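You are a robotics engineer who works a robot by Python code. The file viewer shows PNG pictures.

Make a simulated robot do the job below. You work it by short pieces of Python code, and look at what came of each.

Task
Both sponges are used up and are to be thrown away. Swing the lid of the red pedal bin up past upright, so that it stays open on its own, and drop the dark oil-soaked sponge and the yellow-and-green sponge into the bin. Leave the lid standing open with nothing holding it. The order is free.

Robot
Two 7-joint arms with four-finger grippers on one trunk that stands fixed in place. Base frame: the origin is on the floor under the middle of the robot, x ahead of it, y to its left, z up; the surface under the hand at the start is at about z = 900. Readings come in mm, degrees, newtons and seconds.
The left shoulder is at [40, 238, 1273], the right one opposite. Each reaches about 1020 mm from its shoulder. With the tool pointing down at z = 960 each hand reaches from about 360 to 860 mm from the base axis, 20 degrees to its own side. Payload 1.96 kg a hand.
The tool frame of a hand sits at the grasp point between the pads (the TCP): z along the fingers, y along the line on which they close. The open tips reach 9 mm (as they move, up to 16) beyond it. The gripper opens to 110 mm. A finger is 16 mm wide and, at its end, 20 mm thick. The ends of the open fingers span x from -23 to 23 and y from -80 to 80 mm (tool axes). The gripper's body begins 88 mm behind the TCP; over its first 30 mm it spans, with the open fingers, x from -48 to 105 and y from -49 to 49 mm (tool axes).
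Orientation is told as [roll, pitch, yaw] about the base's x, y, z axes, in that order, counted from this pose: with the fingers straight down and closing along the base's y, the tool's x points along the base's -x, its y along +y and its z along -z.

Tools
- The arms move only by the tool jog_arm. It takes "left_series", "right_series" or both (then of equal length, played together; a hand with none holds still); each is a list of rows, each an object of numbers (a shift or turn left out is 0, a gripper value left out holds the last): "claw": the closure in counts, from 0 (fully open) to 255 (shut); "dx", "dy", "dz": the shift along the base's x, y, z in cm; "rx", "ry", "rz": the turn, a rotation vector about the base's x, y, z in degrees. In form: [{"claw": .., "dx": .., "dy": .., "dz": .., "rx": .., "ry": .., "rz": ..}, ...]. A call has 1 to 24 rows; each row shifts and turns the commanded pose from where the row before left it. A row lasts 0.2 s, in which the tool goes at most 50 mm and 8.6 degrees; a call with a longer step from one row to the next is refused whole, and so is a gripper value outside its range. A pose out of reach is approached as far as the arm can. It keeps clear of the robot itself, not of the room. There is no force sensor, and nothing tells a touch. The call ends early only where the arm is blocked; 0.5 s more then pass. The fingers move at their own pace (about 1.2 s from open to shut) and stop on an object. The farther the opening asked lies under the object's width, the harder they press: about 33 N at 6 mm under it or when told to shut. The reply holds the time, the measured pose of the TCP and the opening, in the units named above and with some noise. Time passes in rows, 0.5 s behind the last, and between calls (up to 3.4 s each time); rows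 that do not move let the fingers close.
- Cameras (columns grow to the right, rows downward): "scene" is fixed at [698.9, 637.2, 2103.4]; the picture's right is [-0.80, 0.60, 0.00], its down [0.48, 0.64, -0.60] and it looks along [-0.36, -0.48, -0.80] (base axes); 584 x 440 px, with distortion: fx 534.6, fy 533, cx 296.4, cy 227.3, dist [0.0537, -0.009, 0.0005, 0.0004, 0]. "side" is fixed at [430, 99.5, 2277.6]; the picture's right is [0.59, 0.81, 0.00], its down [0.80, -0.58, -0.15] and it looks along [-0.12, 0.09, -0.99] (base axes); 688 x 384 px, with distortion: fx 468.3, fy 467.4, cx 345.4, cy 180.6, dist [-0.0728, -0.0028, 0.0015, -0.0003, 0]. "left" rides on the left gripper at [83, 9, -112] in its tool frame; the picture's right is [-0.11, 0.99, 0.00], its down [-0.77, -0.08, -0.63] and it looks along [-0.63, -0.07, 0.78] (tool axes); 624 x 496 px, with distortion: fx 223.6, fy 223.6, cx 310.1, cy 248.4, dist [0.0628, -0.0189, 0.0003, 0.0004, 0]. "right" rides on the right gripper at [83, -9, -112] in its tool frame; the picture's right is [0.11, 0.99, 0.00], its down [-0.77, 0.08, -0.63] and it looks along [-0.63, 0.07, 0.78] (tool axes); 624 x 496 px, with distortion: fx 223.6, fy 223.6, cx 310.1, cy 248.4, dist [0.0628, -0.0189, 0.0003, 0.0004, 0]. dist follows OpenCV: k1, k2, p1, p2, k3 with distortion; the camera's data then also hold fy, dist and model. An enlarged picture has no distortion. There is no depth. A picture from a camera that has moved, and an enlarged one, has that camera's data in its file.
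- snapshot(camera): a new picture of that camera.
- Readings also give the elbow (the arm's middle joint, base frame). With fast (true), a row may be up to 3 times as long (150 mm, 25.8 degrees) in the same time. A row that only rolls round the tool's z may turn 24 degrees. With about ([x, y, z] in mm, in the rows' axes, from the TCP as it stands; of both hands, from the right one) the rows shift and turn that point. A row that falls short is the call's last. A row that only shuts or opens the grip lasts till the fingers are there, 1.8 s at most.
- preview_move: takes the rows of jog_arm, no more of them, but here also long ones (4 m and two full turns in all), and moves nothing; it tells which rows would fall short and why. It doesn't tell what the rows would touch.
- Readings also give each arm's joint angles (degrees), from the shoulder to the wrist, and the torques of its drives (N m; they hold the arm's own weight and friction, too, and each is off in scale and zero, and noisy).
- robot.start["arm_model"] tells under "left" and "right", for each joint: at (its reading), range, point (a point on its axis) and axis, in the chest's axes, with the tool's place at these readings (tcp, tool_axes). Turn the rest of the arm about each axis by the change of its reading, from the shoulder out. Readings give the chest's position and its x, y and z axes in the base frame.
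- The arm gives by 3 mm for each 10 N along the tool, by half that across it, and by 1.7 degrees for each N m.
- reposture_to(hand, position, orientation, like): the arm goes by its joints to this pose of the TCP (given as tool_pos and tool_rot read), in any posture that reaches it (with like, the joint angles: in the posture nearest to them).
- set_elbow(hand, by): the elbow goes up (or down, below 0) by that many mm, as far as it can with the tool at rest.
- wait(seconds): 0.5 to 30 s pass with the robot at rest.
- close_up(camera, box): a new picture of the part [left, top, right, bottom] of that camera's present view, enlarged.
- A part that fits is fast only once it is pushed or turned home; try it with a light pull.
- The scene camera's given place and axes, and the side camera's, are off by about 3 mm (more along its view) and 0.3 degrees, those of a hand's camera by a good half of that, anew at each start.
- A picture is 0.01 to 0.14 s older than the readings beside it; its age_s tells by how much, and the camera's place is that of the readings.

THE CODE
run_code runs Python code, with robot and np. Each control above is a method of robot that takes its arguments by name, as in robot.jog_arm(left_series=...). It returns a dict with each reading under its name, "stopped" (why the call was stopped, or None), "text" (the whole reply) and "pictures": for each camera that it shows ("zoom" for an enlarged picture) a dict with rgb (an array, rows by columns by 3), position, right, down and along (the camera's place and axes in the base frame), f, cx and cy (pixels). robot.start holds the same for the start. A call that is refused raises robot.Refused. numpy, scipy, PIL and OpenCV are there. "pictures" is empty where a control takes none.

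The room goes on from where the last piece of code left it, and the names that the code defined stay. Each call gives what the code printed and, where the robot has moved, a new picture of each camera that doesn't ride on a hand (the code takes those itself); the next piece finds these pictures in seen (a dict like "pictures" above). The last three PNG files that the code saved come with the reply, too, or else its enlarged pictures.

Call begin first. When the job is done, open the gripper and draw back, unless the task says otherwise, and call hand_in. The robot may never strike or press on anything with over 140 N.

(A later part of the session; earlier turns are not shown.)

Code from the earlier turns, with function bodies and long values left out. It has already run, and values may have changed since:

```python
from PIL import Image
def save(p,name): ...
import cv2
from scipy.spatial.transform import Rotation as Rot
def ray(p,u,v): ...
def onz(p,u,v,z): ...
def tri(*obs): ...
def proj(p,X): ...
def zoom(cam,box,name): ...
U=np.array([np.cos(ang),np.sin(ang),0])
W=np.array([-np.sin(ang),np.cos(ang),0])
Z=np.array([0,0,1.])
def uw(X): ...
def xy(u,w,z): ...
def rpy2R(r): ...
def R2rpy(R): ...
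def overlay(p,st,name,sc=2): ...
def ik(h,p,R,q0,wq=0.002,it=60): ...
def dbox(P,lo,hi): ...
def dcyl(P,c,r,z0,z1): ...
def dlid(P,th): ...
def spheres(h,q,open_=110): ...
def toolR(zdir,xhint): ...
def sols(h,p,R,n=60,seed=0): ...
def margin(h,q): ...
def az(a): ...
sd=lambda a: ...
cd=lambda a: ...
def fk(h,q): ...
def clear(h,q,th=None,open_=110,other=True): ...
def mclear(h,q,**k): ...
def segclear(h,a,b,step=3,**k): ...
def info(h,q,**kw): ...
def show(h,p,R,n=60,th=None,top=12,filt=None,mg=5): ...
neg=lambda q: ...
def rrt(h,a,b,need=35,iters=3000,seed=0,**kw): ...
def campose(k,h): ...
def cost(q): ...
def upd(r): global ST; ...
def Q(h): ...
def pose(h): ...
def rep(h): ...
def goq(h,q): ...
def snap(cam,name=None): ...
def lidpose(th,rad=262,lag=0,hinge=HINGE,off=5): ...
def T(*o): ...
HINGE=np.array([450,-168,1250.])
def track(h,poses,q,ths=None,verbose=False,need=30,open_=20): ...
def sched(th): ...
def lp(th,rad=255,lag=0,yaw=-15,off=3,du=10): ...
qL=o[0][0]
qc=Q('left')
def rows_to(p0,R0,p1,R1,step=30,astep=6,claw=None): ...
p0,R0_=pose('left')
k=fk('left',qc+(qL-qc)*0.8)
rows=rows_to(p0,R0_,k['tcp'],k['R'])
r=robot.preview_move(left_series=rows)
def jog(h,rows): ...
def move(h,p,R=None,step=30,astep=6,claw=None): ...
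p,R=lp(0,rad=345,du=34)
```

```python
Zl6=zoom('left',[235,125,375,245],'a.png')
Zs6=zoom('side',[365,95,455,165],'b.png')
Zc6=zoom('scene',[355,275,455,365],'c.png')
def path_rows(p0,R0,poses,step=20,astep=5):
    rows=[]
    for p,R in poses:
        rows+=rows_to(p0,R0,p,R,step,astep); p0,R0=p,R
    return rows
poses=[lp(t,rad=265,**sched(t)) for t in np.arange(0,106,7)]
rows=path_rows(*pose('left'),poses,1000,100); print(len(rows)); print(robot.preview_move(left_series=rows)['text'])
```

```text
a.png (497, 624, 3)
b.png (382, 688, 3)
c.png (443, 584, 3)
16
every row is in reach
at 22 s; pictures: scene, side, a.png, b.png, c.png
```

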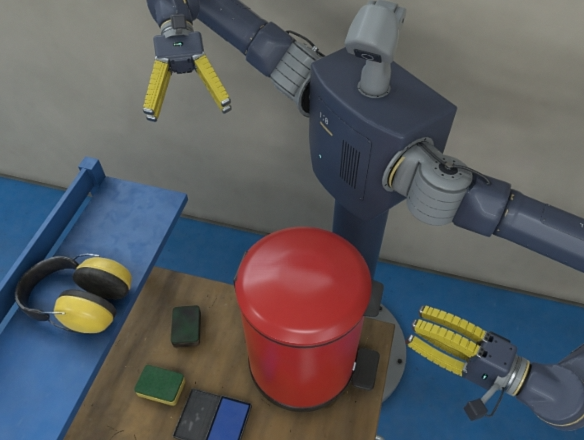

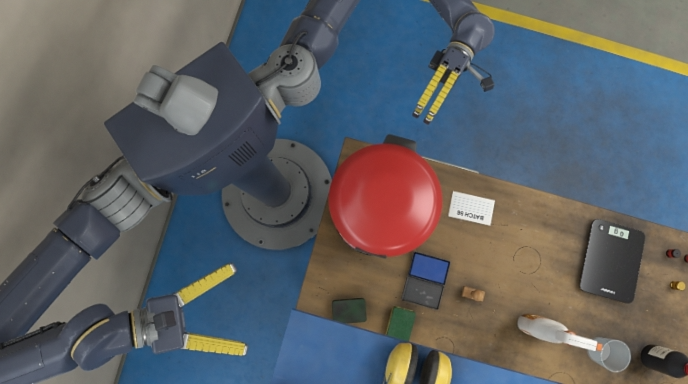

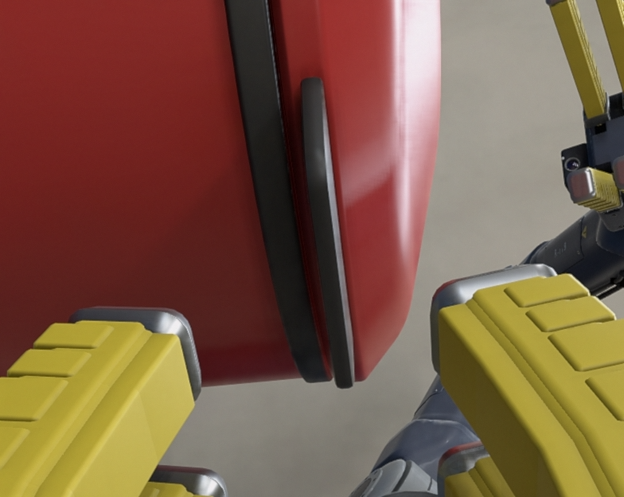

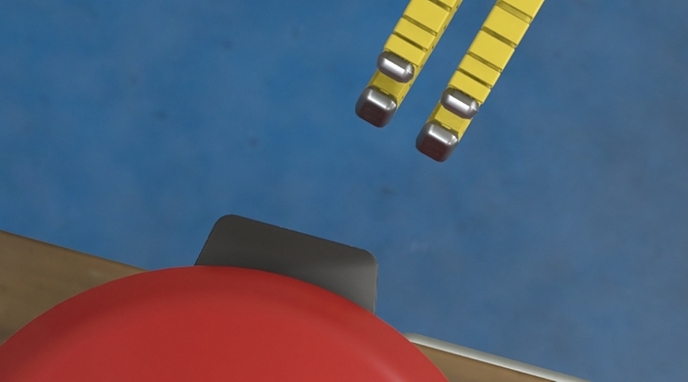

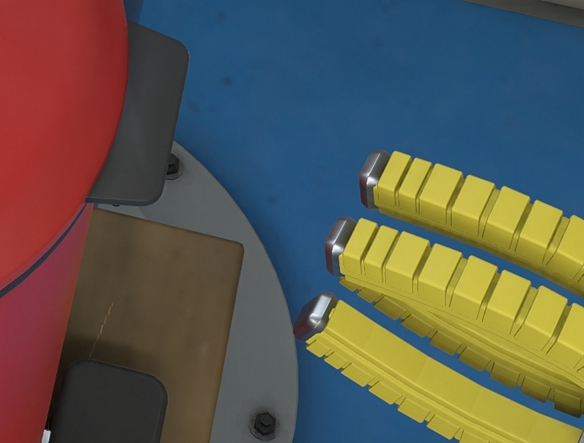

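```python
def onplane(p,u,v,n,c):
    o,d=ray(p,u,v); return o+d*(c-o@n)/(d@n)
print('tab far end (u=416,w=96)',[uw(onplane(Zl6,*uv,U,416)).round(1) for uv in [(336,386),(353,386)]])
print('tab near root (u=485)',[uw(onplane(Zl6,*uv,U,485)).round(1) for uv in [(303,80),(322,80),(308,170),(331,170)]])
print('ring silhouettes',[uw(onplane(Zl6,*uv,U,425)).round(1) for uv in [(305,381),(329,381),(362,380)]])
print('side: tab corners',[uw(onz(Zs6,*uv,1255)).round(1) for uv in [(222,213),(378,254),(195,266),(374,311),(290,278)]])
p,R=pose('left')
for n,uv,z in [('upper -u tip',(393,82),1280),('upper +u tip',(456,118),1280),('lower -u',(370,124),1232),('lower +u',(432,159),1232)]:
    X=onz(Zs6,*uv,z); print(n,uw(X).round(1),((X-p)@R).round(1))
for n,uv in [('lower inner',(199,372)),('lower tip',(185,313)),('upper inner',(432,340)),('upper tip',(437,288)),('lower outer',(80,308)),('upper outer',(552,266))]:
    X=onplane(Zl6,*uv,R[:,0],p@R[:,0]+23); print(n,((X-p)@R).round(1))
```

```text
tab far end (u=416,w=96) [array([ 416. ,   94.7, 1249. ]), array([ 416. ,   95.3, 1253.4])]
tab near root (u=485) [array([ 485. ,   69.5, 1249.6]), array([ 485. ,   70.4, 1253.7]), array([ 485. ,  102.5, 1250.4]), array([ 485. ,  103.3, 1254.9])]
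ring silhouettes [array([ 425. ,  100.7, 1242. ]), array([ 425. ,  101.4, 1248. ]), array([ 425. ,  102.1, 1256.2])]
side: tab corners [array([ 418.6,   97.8, 1255. ]), array([ 485.4,   98.9, 1255. ]), array([ 413.8,   72.9, 1255. ]), array([ 490. ,   75.1, 1255. ]), array([ 453. ,   78.9, 1255. ])]
upper -u tip [ 470.8  163.6 1280. ] [-10.4  26.7  15.1]
upper +u tip [ 499.4  156.  1280. ] [19.1 26.7 15.1]
lower -u [ 469.4  159.5 1232. ] [-10.8 -21.3  19.3]
lower +u [ 498.8  152.  1232. ] [ 19.6 -21.3  19.1]
lower inner [ 23.  -14.3 -11.1]
lower tip [ 23.  -18.3   5.7]
upper inner [23.  15.2 -8.5]
upper tip [23.  17.   5.8]
lower outer [ 23.  -34.4  10.6]
upper outer [23.  33.3  9.1]
at 22 s; pictures: none, as the robot has not moved
```

```python
p,R=lp(0,rad=295,yaw=-8,du=9,off=2)
move('left',p,R,step=15,claw=195)
p,R=lp(0,rad=272,yaw=-8,du=5,off=2)
move('left',p,R,step=6)
Zl7=zoom('left',[250,140,370,250],'a.png')
Zs7=zoom('side',[365,105,445,165],'b.png')
Zc7=zoom('scene',[345,265,425,345],'c.png')
```

```text
["left joints allow a turn about the tool's z of: [210.0, -300.0]"]
left t 23.6 tcp [ 458.5  127.9 1252.5] z [-0.14 -0.99 -0.  ] x [ 0.99 -0.14 -0.  ] grip 26.8 q [ 96. 123. -97. 136. -19.  54. -12.] el [ 247.  600. 1248.] {'bin': (33, 5), 'lid': (34, 5)}
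["left joints allow a turn about the tool's z of: [210.0, -300.0]"]
left t 24.9 tcp [ 455.4  104.4 1250.7] z [-0.14 -0.99 -0.  ] x [ 0.99 -0.14 -0.  ] grip 26.8 q [ 96. 120. -98. 138. -17.  48. -12.] el [ 267.  600. 1246.] {'bin': (9, 5), 'lid': (10, 5)}
a.png (497, 624, 3)
b.png (382, 688, 3)
c.png (443, 584, 3)
at 25 s; pictures: scene, side, a.png, b.png, c.png
```

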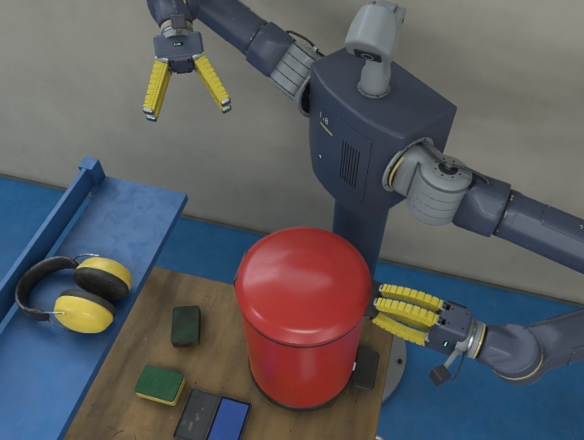

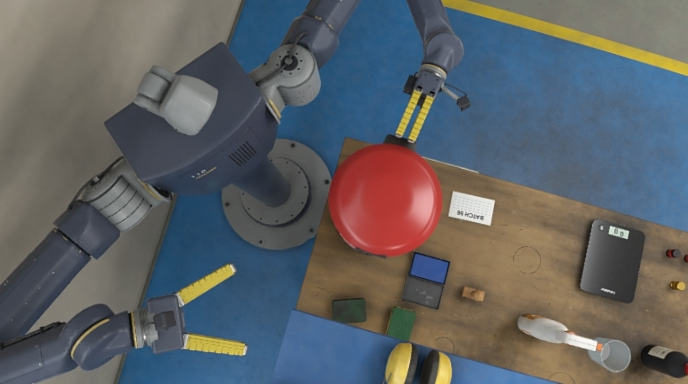

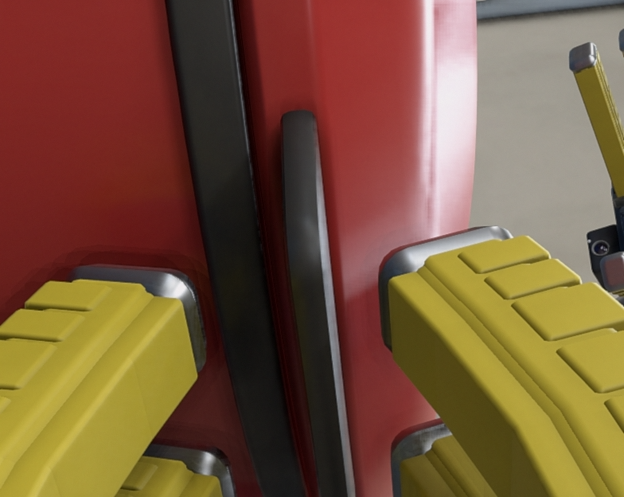

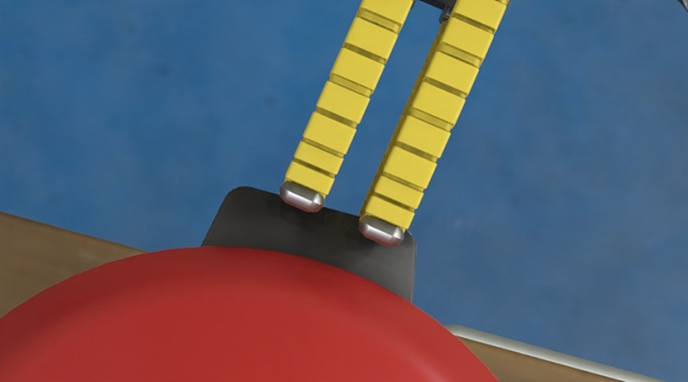

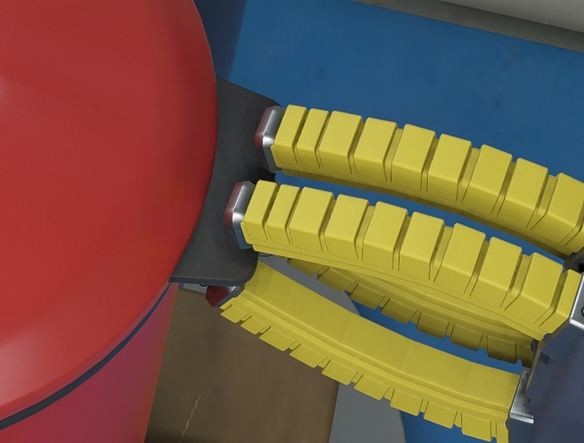

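```python
RAD=264.5
p,R=lp(0,rad=RAD,yaw=-8,du=1,off=3)
move('left',p,R,step=3,claw=208)
Zs7=zoom('side',[365,105,445,165],'b.png')
def sched(th): return dict(yaw=np.interp(th,[0,20,45],[-8,-8,0]),du=1,lag=0,off=3)
def arc(a,b,d=2.0):
    n=int(np.ceil(abs(b-a)/d)); poses=[lp(t,rad=RAD,**sched(t)) for t in np.linspace(a,b,n+1)[1:]]
    rows=path_rows(*pose('left'),poses,45,8)
    pv=robot.preview_move(left_series=rows[:24])['text']
    if 'every row is in reach' not in pv: print('PREVIEW',pv); return
    return jog('left',rows)
arc(0,12,1.0)
Zl8=zoom('left',[220,130,370,260],'a.png')
Zc8=zoom('scene',[330,235,450,335],'c.png')
```

```text
["left joints allow a turn about the tool's z of: [210.0, -300.0]"]
left t 26.0 tcp [ 451.    97.  1254.3] z [-0.14 -0.99 -0.  ] x [ 0.99 -0.14 -0.  ] grip 21.0 q [ 96. 120. -97. 140. -17.  46. -10.] el [ 275.  598. 1250.] {'bin': (1, 5), 'lid': (2, 5)}
b.png (382, 688, 3)
["left joints allow a turn about the tool's z of: [220.0, -240.0]"]
left t 28.9 tcp [ 451.4   89.9 1307.4] z [-0.15 -0.97 -0.21] x [ 0.99 -0.14 -0.03] grip 21.0 q [ 83. 117. -69. 139. -26.  49.  14.] el [ 290.  590. 1307.] {'bin': (24, 5), 'lid': (0, 5)}
a.png (497, 624, 3)
c.png (443, 584, 3)
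at 29 s; pictures: scene, side, b.png, a.png, c.png
```

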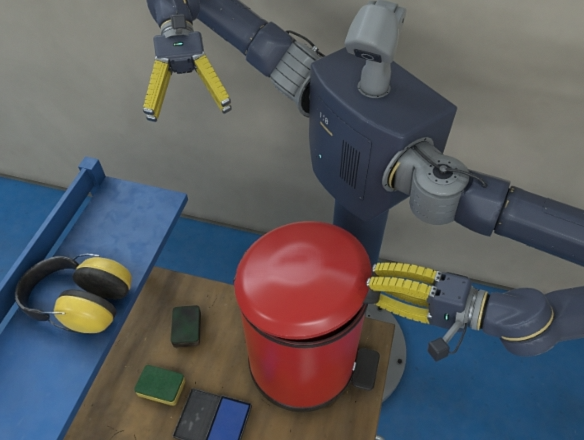

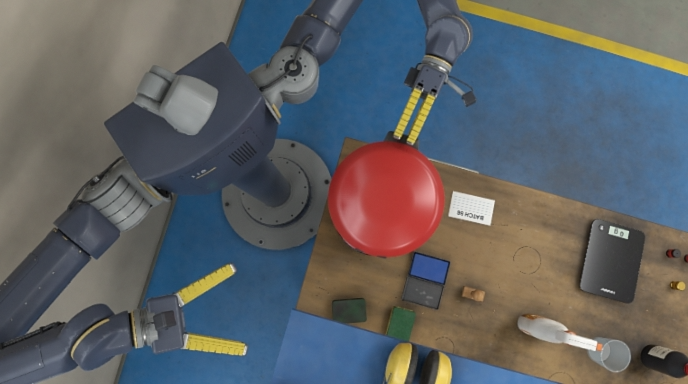

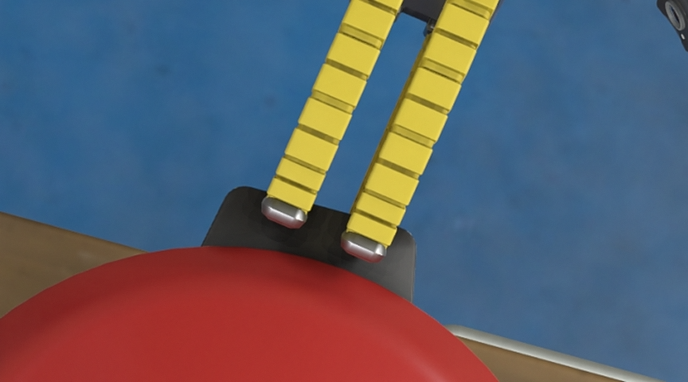

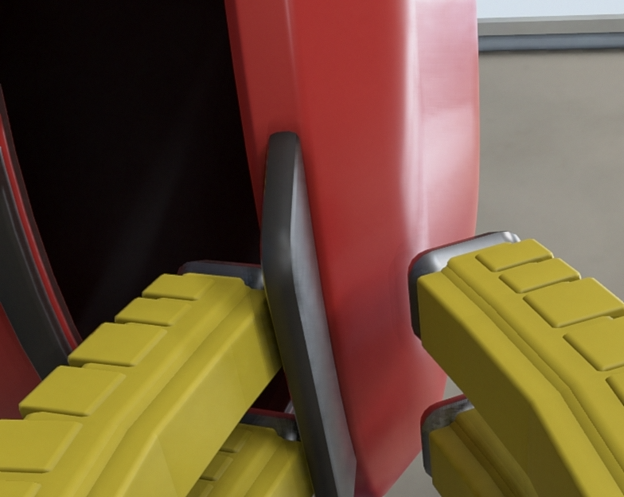

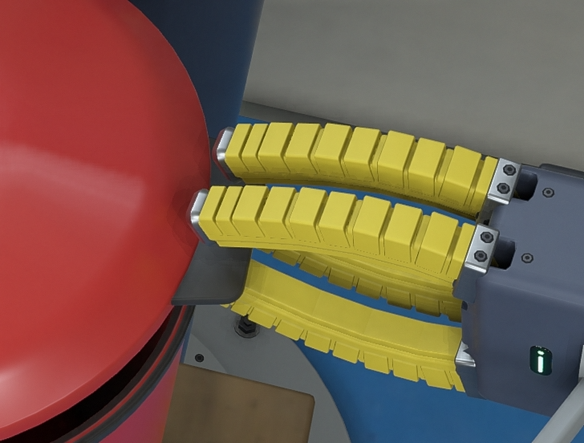

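```python
def tabpt(p,uv):
    X=uw(onplane(p,*uv,U,485)); d=X-HINGE; print('tab root',X.round(1),'r',np.hypot(d[1],d[2]).round(1),'ang',np.degrees(np.arctan2(d[2],d[1])).round(1))
tabpt(Zl7,(299,111)); tabpt(Zl8,(283,132))
arc(12,40,1.5)
Zl9=zoom('left',[220,130,370,260],'a.png')
Zr9=zoom('right',[110,0,330,200],'b.png')
```

```text
tab root [ 485.    68.5 1251.6] r 236.5 ang 0.4
tab root [ 485.    66.4 1293.5] r 238.4 ang 10.5
["left joints allow a turn about the tool's z of: [240.0, -160.0]"]
left t 33.2 tcp [ 450.4   33.  1420. ] z [-0.03 -0.76 -0.65] x [ 1.   -0.02 -0.02] grip 21.0 q [ 31. 119.   6. 129. -45.  63.  53.] el [ 344.  520. 1477.] {}
a.png (497, 624, 3)
b.png (497, 624, 3)
at 33 s; pictures: scene, side, a.png, b.png
```

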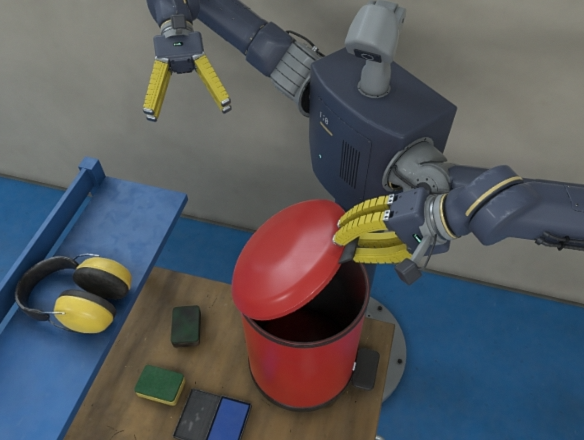

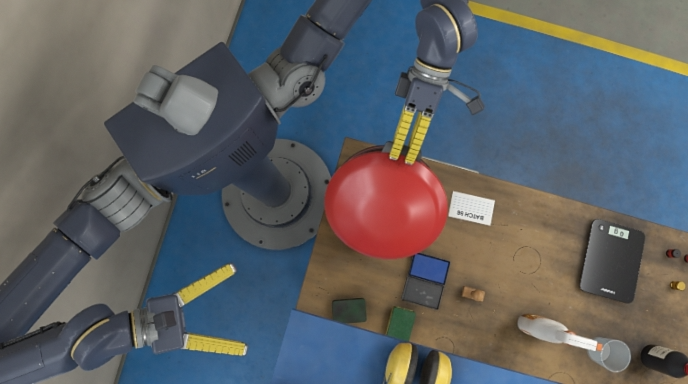

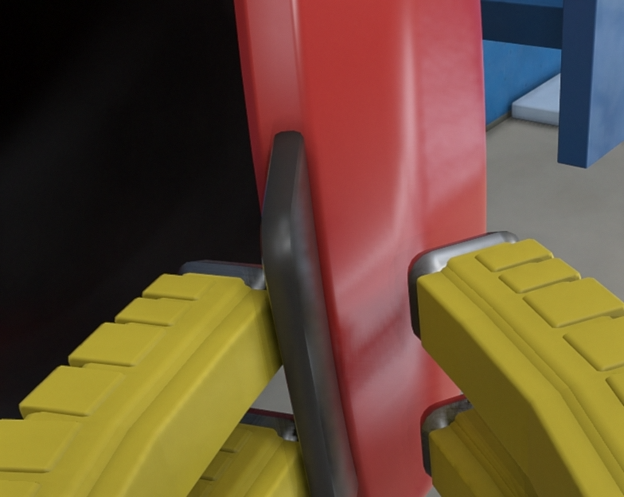

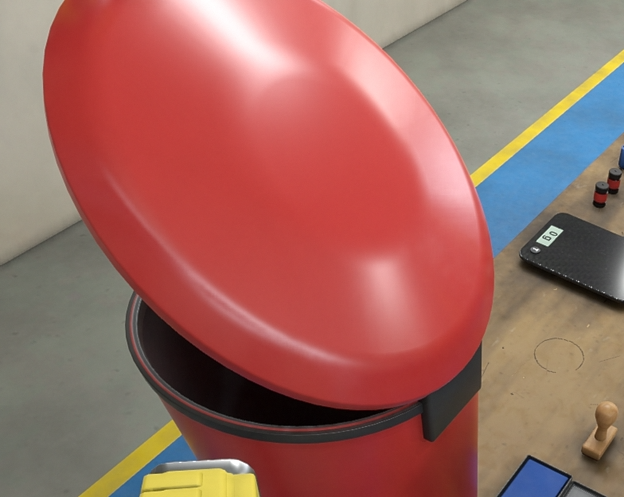

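```python
tabpt(Zl9,(288,131))
def pv_arc(a,b,d=3,lagf=lambda t:0):
    poses=[lp(t,rad=RAD,**{**sched(t),'lag':lagf(t)}) for t in np.arange(a+d,b+.1,d)]
    rows=path_rows(*pose('left'),poses,45,8); print(len(rows),robot.preview_move(left_series=rows[:24])['text'])
pv_arc(40,109)
def swivel(h,q,deg,step=2):
    k0=fk(h,q);p,R=k0['tcp'],k0['R'];q=np.array(q,float);out=[];prev=None
    for i in range(int(abs(deg)/step)):
        k=fk(h,q);J=np.array([np.r_[np.cross(a,k['tcp']-pt)/200,a] for a,pt in zip(k['axs'],k['pts'])]).T
        n=np.linalg.svd(J)[2][-1]
        if prev is None:
            dz=fk(h,q+n)['pts'][3][2]-k['pts'][3][2]; n=n*np.sign(dz)*np.sign(deg)
        elif n@prev<0: n=-n
        prev=n; q,e=ik(h,p,R,q+n*step,it=5); out.append(q)
    return out
for q in swivel('left',Q('left'),-240)[::10]: print(q.round(),uw(fk('left',q)['pts'][3]).round())
```

```text
tab root [ 485.    14.6 1391.5] r 231.0 ang 37.8
23 left hand would fall short: row 15, 16, 17, 18, 19, 20, 21, 22, 23 (row 15: joint 2 at its end (1 is at the shoulder); short by 8.0 mm and 2.0 degrees; another posture of the arm reaches the last pose)
[ 31. 118.   7. 129. -46.  64.  54.] [ 350.  521. 1473.]
[ 27. 110.  17. 129. -56.  71.  62.] [ 393.  518. 1432.]
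[ 18. 104.  30. 129. -64.  77.  67.] [ 427.  508. 1402.]
[  7. 101.  45. 129. -68.  81.  69.] [ 449.  498. 1383.]
[ -6.  99.  59. 129. -71.  85.  70.] [ 463.  490. 1370.]
[-19.  98.  74. 129. -73.  87.  71.] [ 474.  483. 1361.]
[-32.  98.  89. 129. -75.  89.  72.] [ 484.  476. 1353.]
[-45.  98. 103. 129. -77.  92.  73.] [ 493.  468. 1345.]
[-58.  99. 118. 129. -79.  94.  74.] [ 503.  460. 1337.]
[-65. 100. 126. 129. -80.  96.  74.] [ 509.  454. 1333.]
[-65. 100. 126. 129. -80.  96.  74.] [ 509.  454. 1333.]
[-65. 100. 126. 129. -80.  96.  74.] [ 509.  454. 1333.]
at 33 s; pictures: scene, side
```

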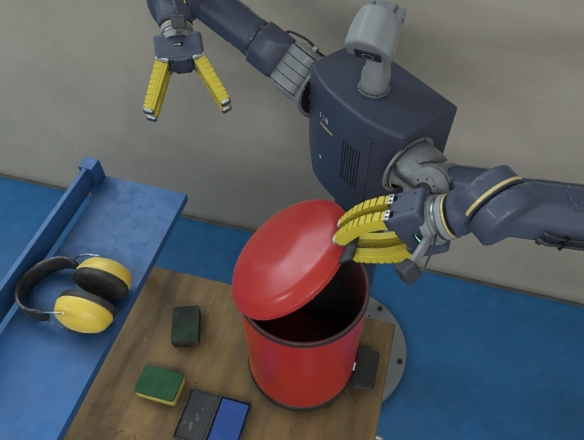

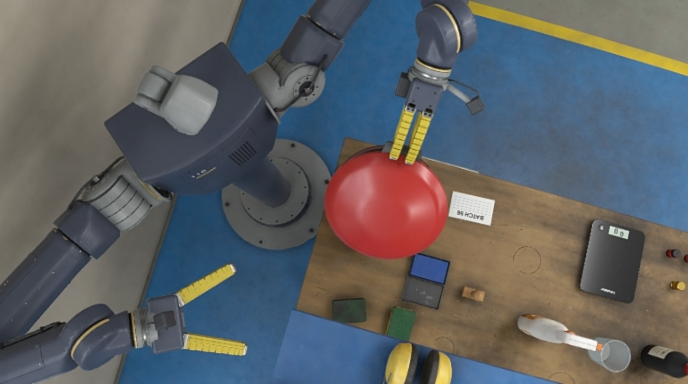

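```python
arc(40,22,1.5)
for q in swivel('left',Q('left'),-200)[::10]: print(q.round(),uw(fk('left',q)['pts'][3]).round())
Zl10=zoom('left',[220,130,370,260],'a.png')
```

```text
["left joints allow a turn about the tool's z of: [220.0, -210.0]"]
left t 35.9 tcp [ 451.5   76.4 1354.3] z [-0.13 -0.92 -0.37] x [ 0.99 -0.12 -0.04] grip 21.0 q [ 72. 113. -45. 136. -38.  55.  35.] el [ 326.  578. 1341.] {'lid': (34, 5)}
[ 74. 113. -46. 136. -39.  55.  36.] [ 327.  577. 1336.]
[ 87. 109. -54. 136. -47.  59.  44.] [ 349.  573. 1298.]
[101. 106. -64. 136. -53.  63.  49.] [ 369.  565. 1268.]
[116. 104. -75. 136. -57.  67.  52.] [ 385.  556. 1245.]
[131. 104. -87. 136. -61.  71.  55.] [ 400.  545. 1225.]
[146. 104. -99. 136. -65.  74.  58.] [ 415.  533. 1206.]
[ 161.  105. -110.  136.  -69.   79.   60.] [ 431.  519. 1188.]
[ 169.  106. -116.  136.  -71.   81.   61.] [ 440.  509. 1178.]
[ 169.  106. -116.  136.  -71.   81.   61.] [ 440.  509. 1178.]
[ 169.  106. -116.  136.  -71.   81.   61.] [ 440.  509. 1178.]
a.png (497, 624, 3)
at 36 s; pictures: scene, side, a.png
```

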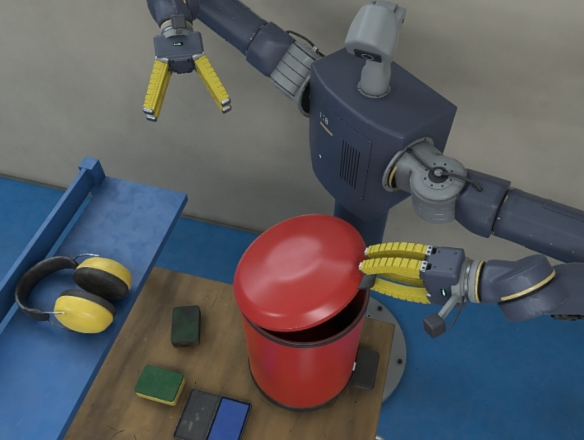

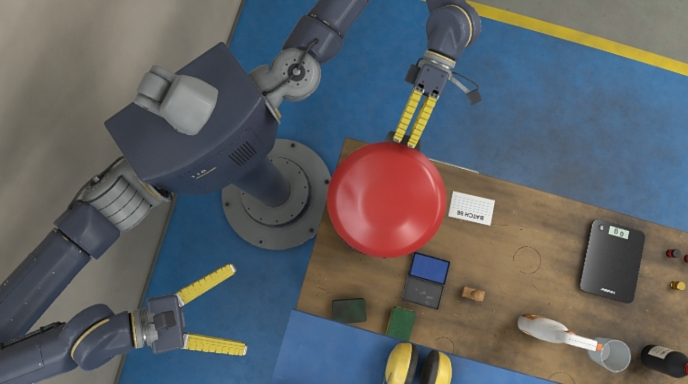

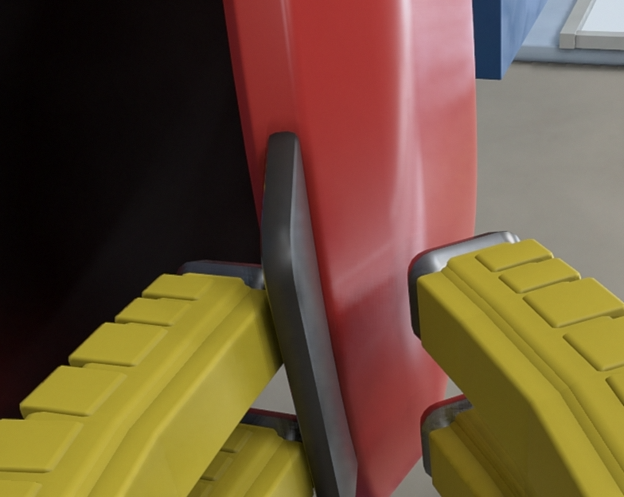

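```python
for b in (-45,-40,-30):
    upd(robot.set_elbow(hand='left',by=b)); rep('left')
pv_arc(22,110,d=4)
Zl10=zoom('left',[220,130,370,260],'a.png')
```

```text
left t 37.0 tcp [ 451.8   76.6 1354.3] z [-0.12 -0.92 -0.37] x [ 0.99 -0.12 -0.04] grip 21.0 q [ 90. 108. -56. 136. -48.  60.  45.] el [ 353.  573. 1292.] {'lid': (35, 5)}
left t 38.2 tcp [ 451.7   76.7 1354.2] z [-0.12 -0.92 -0.37] x [ 0.99 -0.12 -0.04] grip 21.0 q [111. 105. -71. 136. -56.  66.  52.] el [ 379.  555. 1252.] {'lid': (34, 5)}
left t 39.3 tcp [ 451.7   76.5 1354.3] z [-0.13 -0.92 -0.37] x [ 0.99 -0.12 -0.04] grip 21.0 q [131. 104. -87. 136. -61.  71.  56.] el [ 400.  547. 1226.] {'lid': (35, 5)}
22 every row is in reach
a.png (497, 624, 3)
at 39 s; pictures: scene, side, a.png
```

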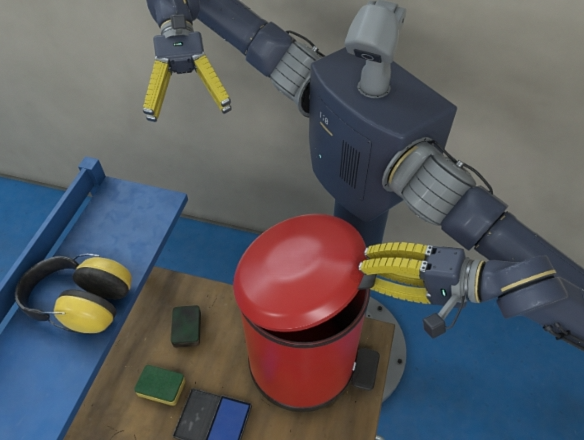

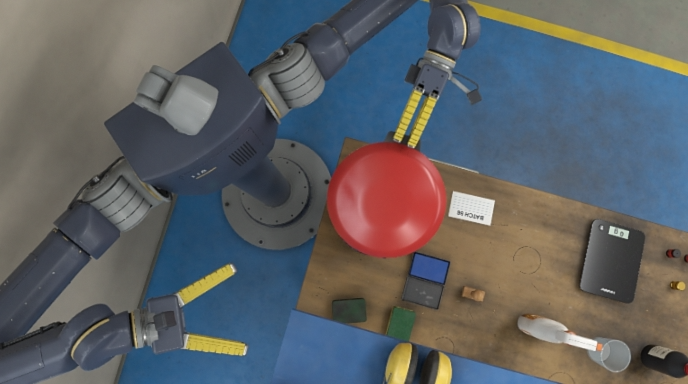

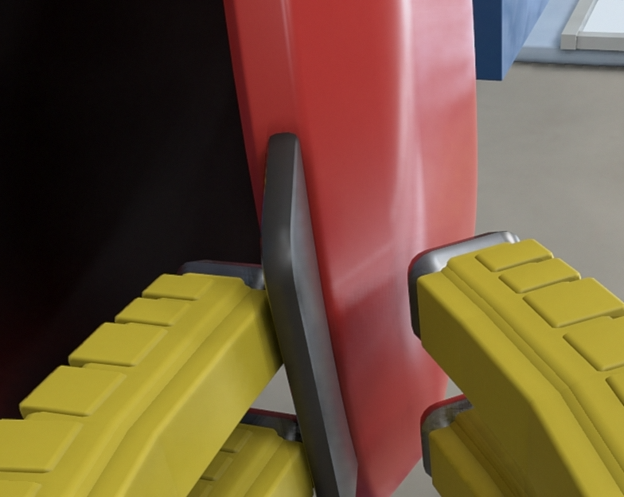

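```python
arc(22,68,2.0)
Zl11=zoom('left',[220,130,370,260],'a.png')
Zc11=zoom('scene',[240,140,380,280],'b.png')
pv_arc(68,110,d=3)
```

```text
["left joints allow a turn about the tool's z of: [230.0, -110.0]"]
left t 44.4 tcp [ 451.2  -72.2 1496.5] z [ 0.   -0.38 -0.93] x [ 1.  0. -0.] grip 21.0 q [143.  49. -88. 105. -88. 120.  65.] el [ 518.  296. 1524.] {}
a.png (497, 624, 3)
b.png (443, 584, 3)
14 every row is in reach
at 44 s; pictures: scene, side, a.png, b.png
```

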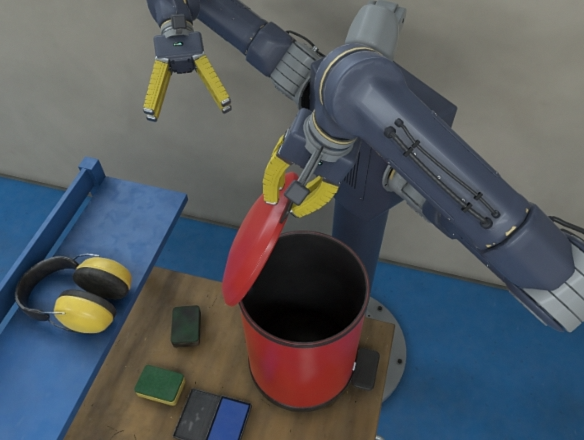

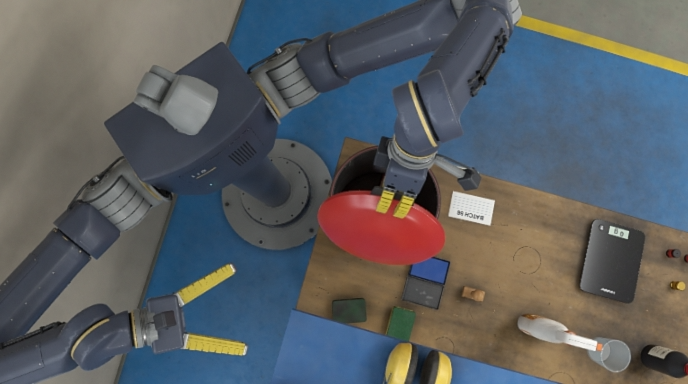

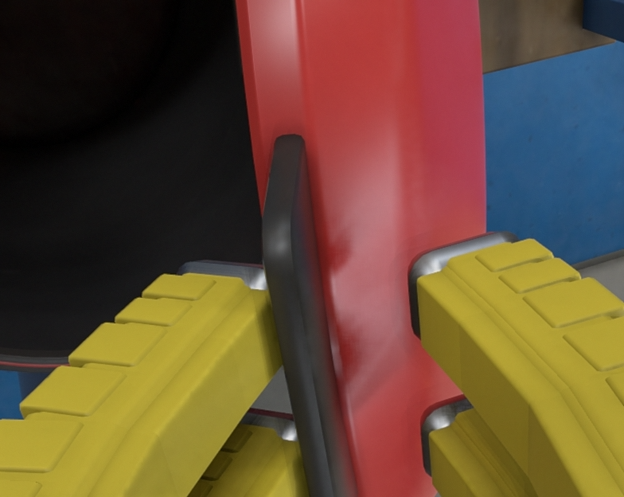

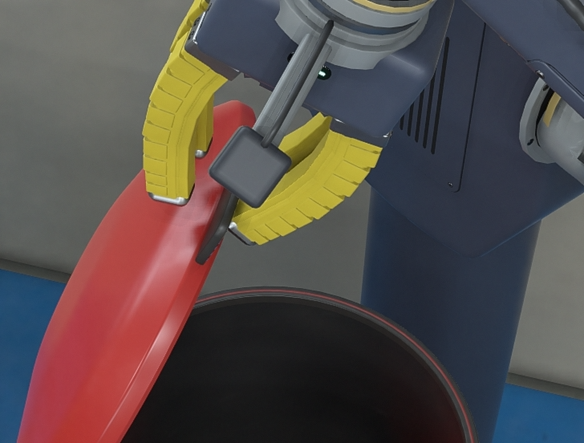

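```python
arc(68,92,1.5)
Zl12=zoom('left',[220,130,370,260],'a.png')
```

```text
["left joints allow a turn about the tool's z of: [210.0, -130.0]"]
left t 48.0 tcp [ 450.2 -180.1 1513.7] z [-0.    0.03 -1.  ] x [1. 0. 0.] grip 21.0 q [ 146.   24. -106.   80.  -95.  140.   41.] el [ 454.  135. 1616.] {}
a.png (497, 624, 3)
at 48 s; pictures: scene, side, a.png
```

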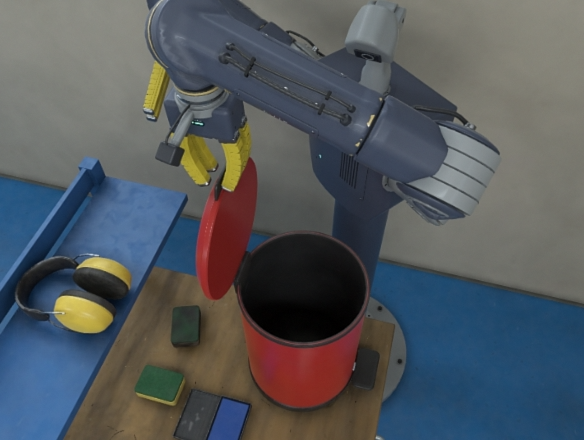

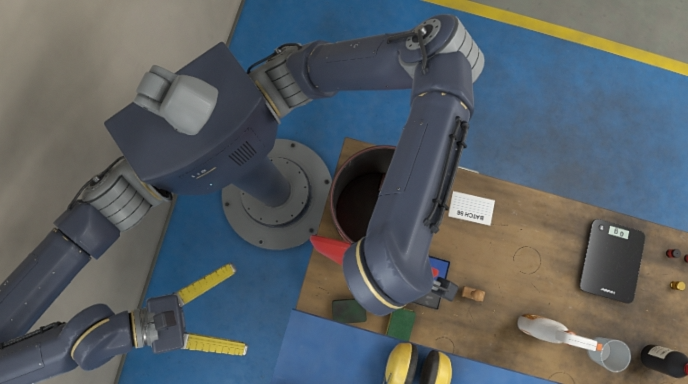

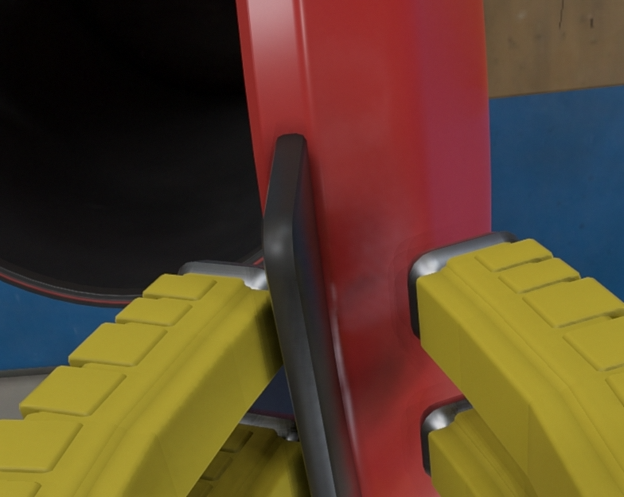

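```python
def rimzoom(): return robot.close_up(camera='scene',box=[300,270,400,350])['pictures']['zoom']['rgb']
def shift(a,b):
    g=lambda x:cv2.cvtColor(np.asarray(x).astype(np.uint8),cv2.COLOR_RGB2GRAY).astype(np.float32)
    w=np.eye(2,3,dtype=np.float32); cc,w=cv2.findTransformECC(g(a),g(b),w,cv2.MOTION_TRANSLATION); return w[:,2].round(2)
ref=rimzoom(); ims=[]
for a,b in ((92,95),(95,98)):
    arc(a,b,0.75); z=robot.close_up(camera='left',box=[220,130,370,260])['pictures']['zoom']; ims.append(z['rgb']); print('rim shift px',shift(ref,rimzoom()))
Image.fromarray(np.hstack(ims).astype(np.uint8)).save('a.png')
```

```text
["left joints allow a turn about the tool's z of: [200.0, -140.0]"]
left t 49.1 tcp [ 450.7 -195.6 1514. ] z [-0.    0.09 -1.  ] x [ 1.  0. -0.] grip 21.0 q [ 147.   20. -109.   76.  -96.  144.   36.] el [ 447.  105. 1625.] {}
rim shift px [-0.03 -0.02]
["left joints allow a turn about the tool's z of: [200.0, -140.0]"]
left t 50.4 tcp [ 450.9 -203.4 1512.6] z [-0.    0.14 -0.99] x [1. 0. 0.] grip 22.1 q [ 147.   17. -112.   73.  -96.  146.   31.] el [ 431.   92. 1625.] {}
rim shift px [-0.78  0.16]
at 50 s; pictures: scene, side, a.png
```

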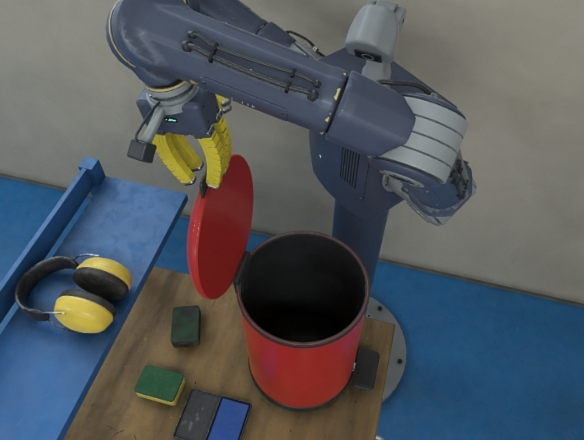

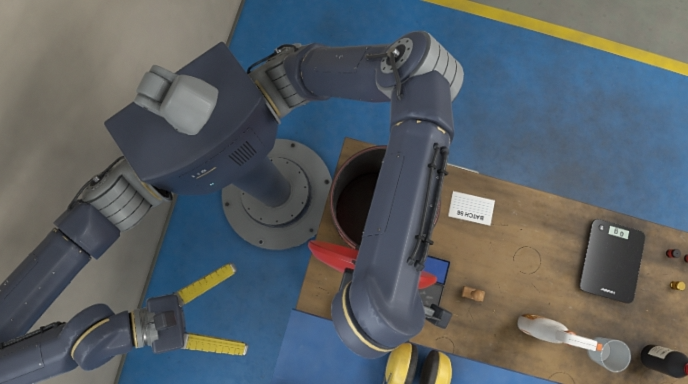

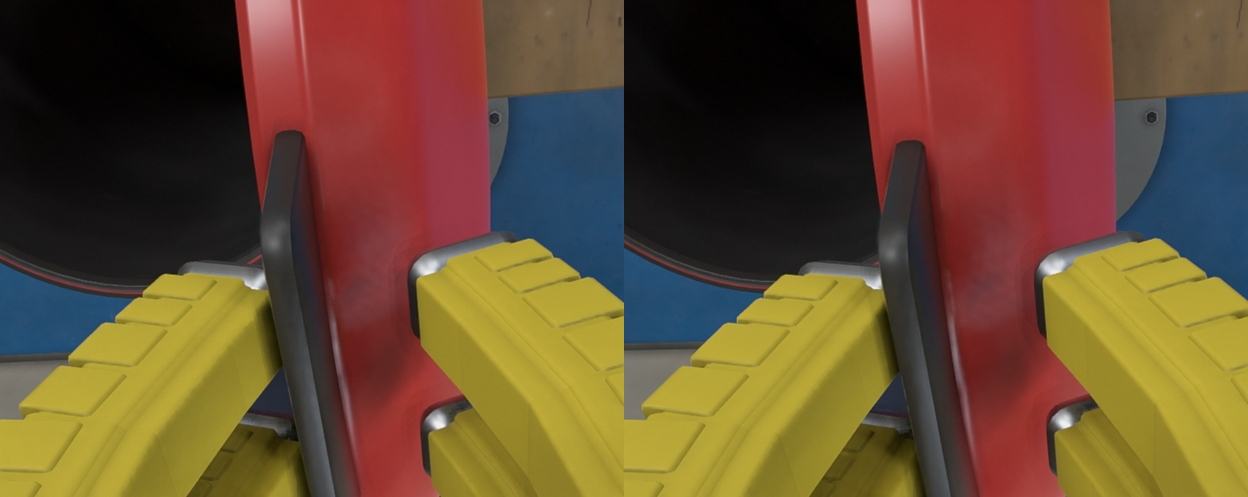

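```python
d=W*0.7
jog('left',[dict(dx=float(d[0]/2),dy=float(d[1]/2)) for _ in range(2)])
print('rim shift px',shift(ref,rimzoom()))
jog('left',[dict(claw=c) for c in (195,180,165,150,140)])
print('rim shift px',shift(ref,rimzoom()))
Zl13=zoom('left',[200,110,400,280],'a.png')
```

```text
["left joints allow a turn about the tool's z of: [200.0, -140.0]"]
left t 51.1 tcp [ 452.  -200.2 1511.1] z [-0.    0.14 -0.99] x [ 1.  0. -0.] grip 21.1 q [ 147.   17. -112.   74.  -96.  146.   32.] el [ 435.   98. 1629.] {}
rim shift px [-0.31  0.56]
["left joints allow a turn about the tool's z of: [200.0, -140.0]"]
left t 53.1 tcp [ 452.7 -198.6 1510.4] z [-0.    0.14 -0.99] x [ 1.  0. -0.] grip 50.5 q [ 147.   18. -112.   74.  -96.  146.   32.] el [ 431.   96. 1629.] {}
rim shift px [-0.28  0.52]
a.png (497, 624, 3)
at 53 s; pictures: scene, side, a.png
```

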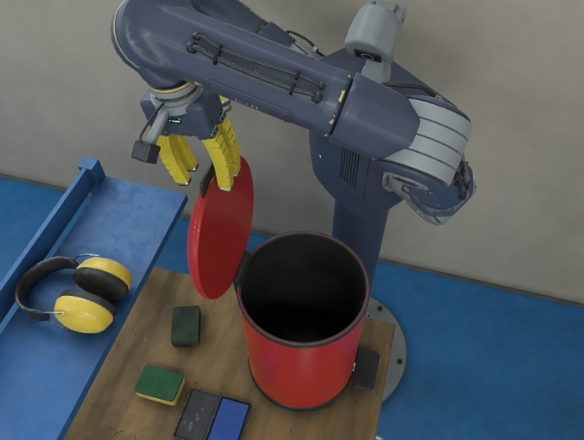

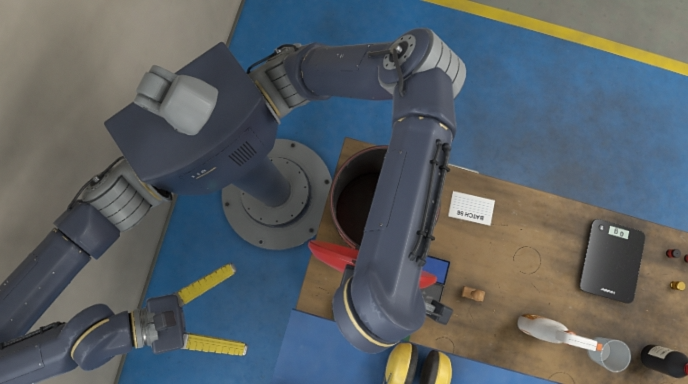

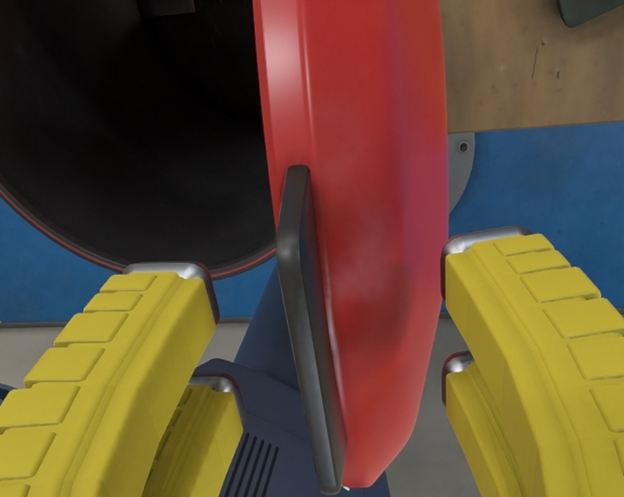

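```python
LID=96
p,R=pose('left')
move('left',p-R[:,2]*45,step=10)
move('left',xy(450,-40,1570),toolR(-Z*cd(15)-W*sd(15),U),step=25)
L2=snap('left','a.png')
move('left',xy(480,170,1540),toolR(-Z*cd(40)-W*sd(40),U),step=30)
L3=snap('left','b.png'); R3=snap('right','c.png')
```

```text
["left joints allow a turn about the tool's z of: [190.0, -160.0]"]
left t 54.5 tcp [ 451.7 -206.4 1555.9] z [-0.    0.14 -0.99] x [ 1.  0. -0.] grip 50.0 q [ 152.   12. -121.   64.  -98.  154.   16.] el [ 389.   79. 1654.] {'lid': (45, 5)}
["left joints allow a turn about the tool's z of: [210.0, -130.0]"]
left t 56.4 tcp [ 450.6  -38.2 1568.9] z [ 0.01 -0.26 -0.96] x [1.   0.   0.01] grip 50.0 q [155.  44. -99.  92. -91. 137.  45.] el [ 466.  298. 1582.] {}
["left joints allow a turn about the tool's z of: [210.0, -130.0]"]
left t 58.4 tcp [ 478.1  168.3 1541.1] z [-0.01 -0.64 -0.77] x [ 1.   -0.01  0.  ] grip 50.0 q [156.  76. -84. 101. -97. 143.  37.] el [ 475.  463. 1406.] {}
at 58 s; pictures: scene, side, a.png, b.png, c.png
```

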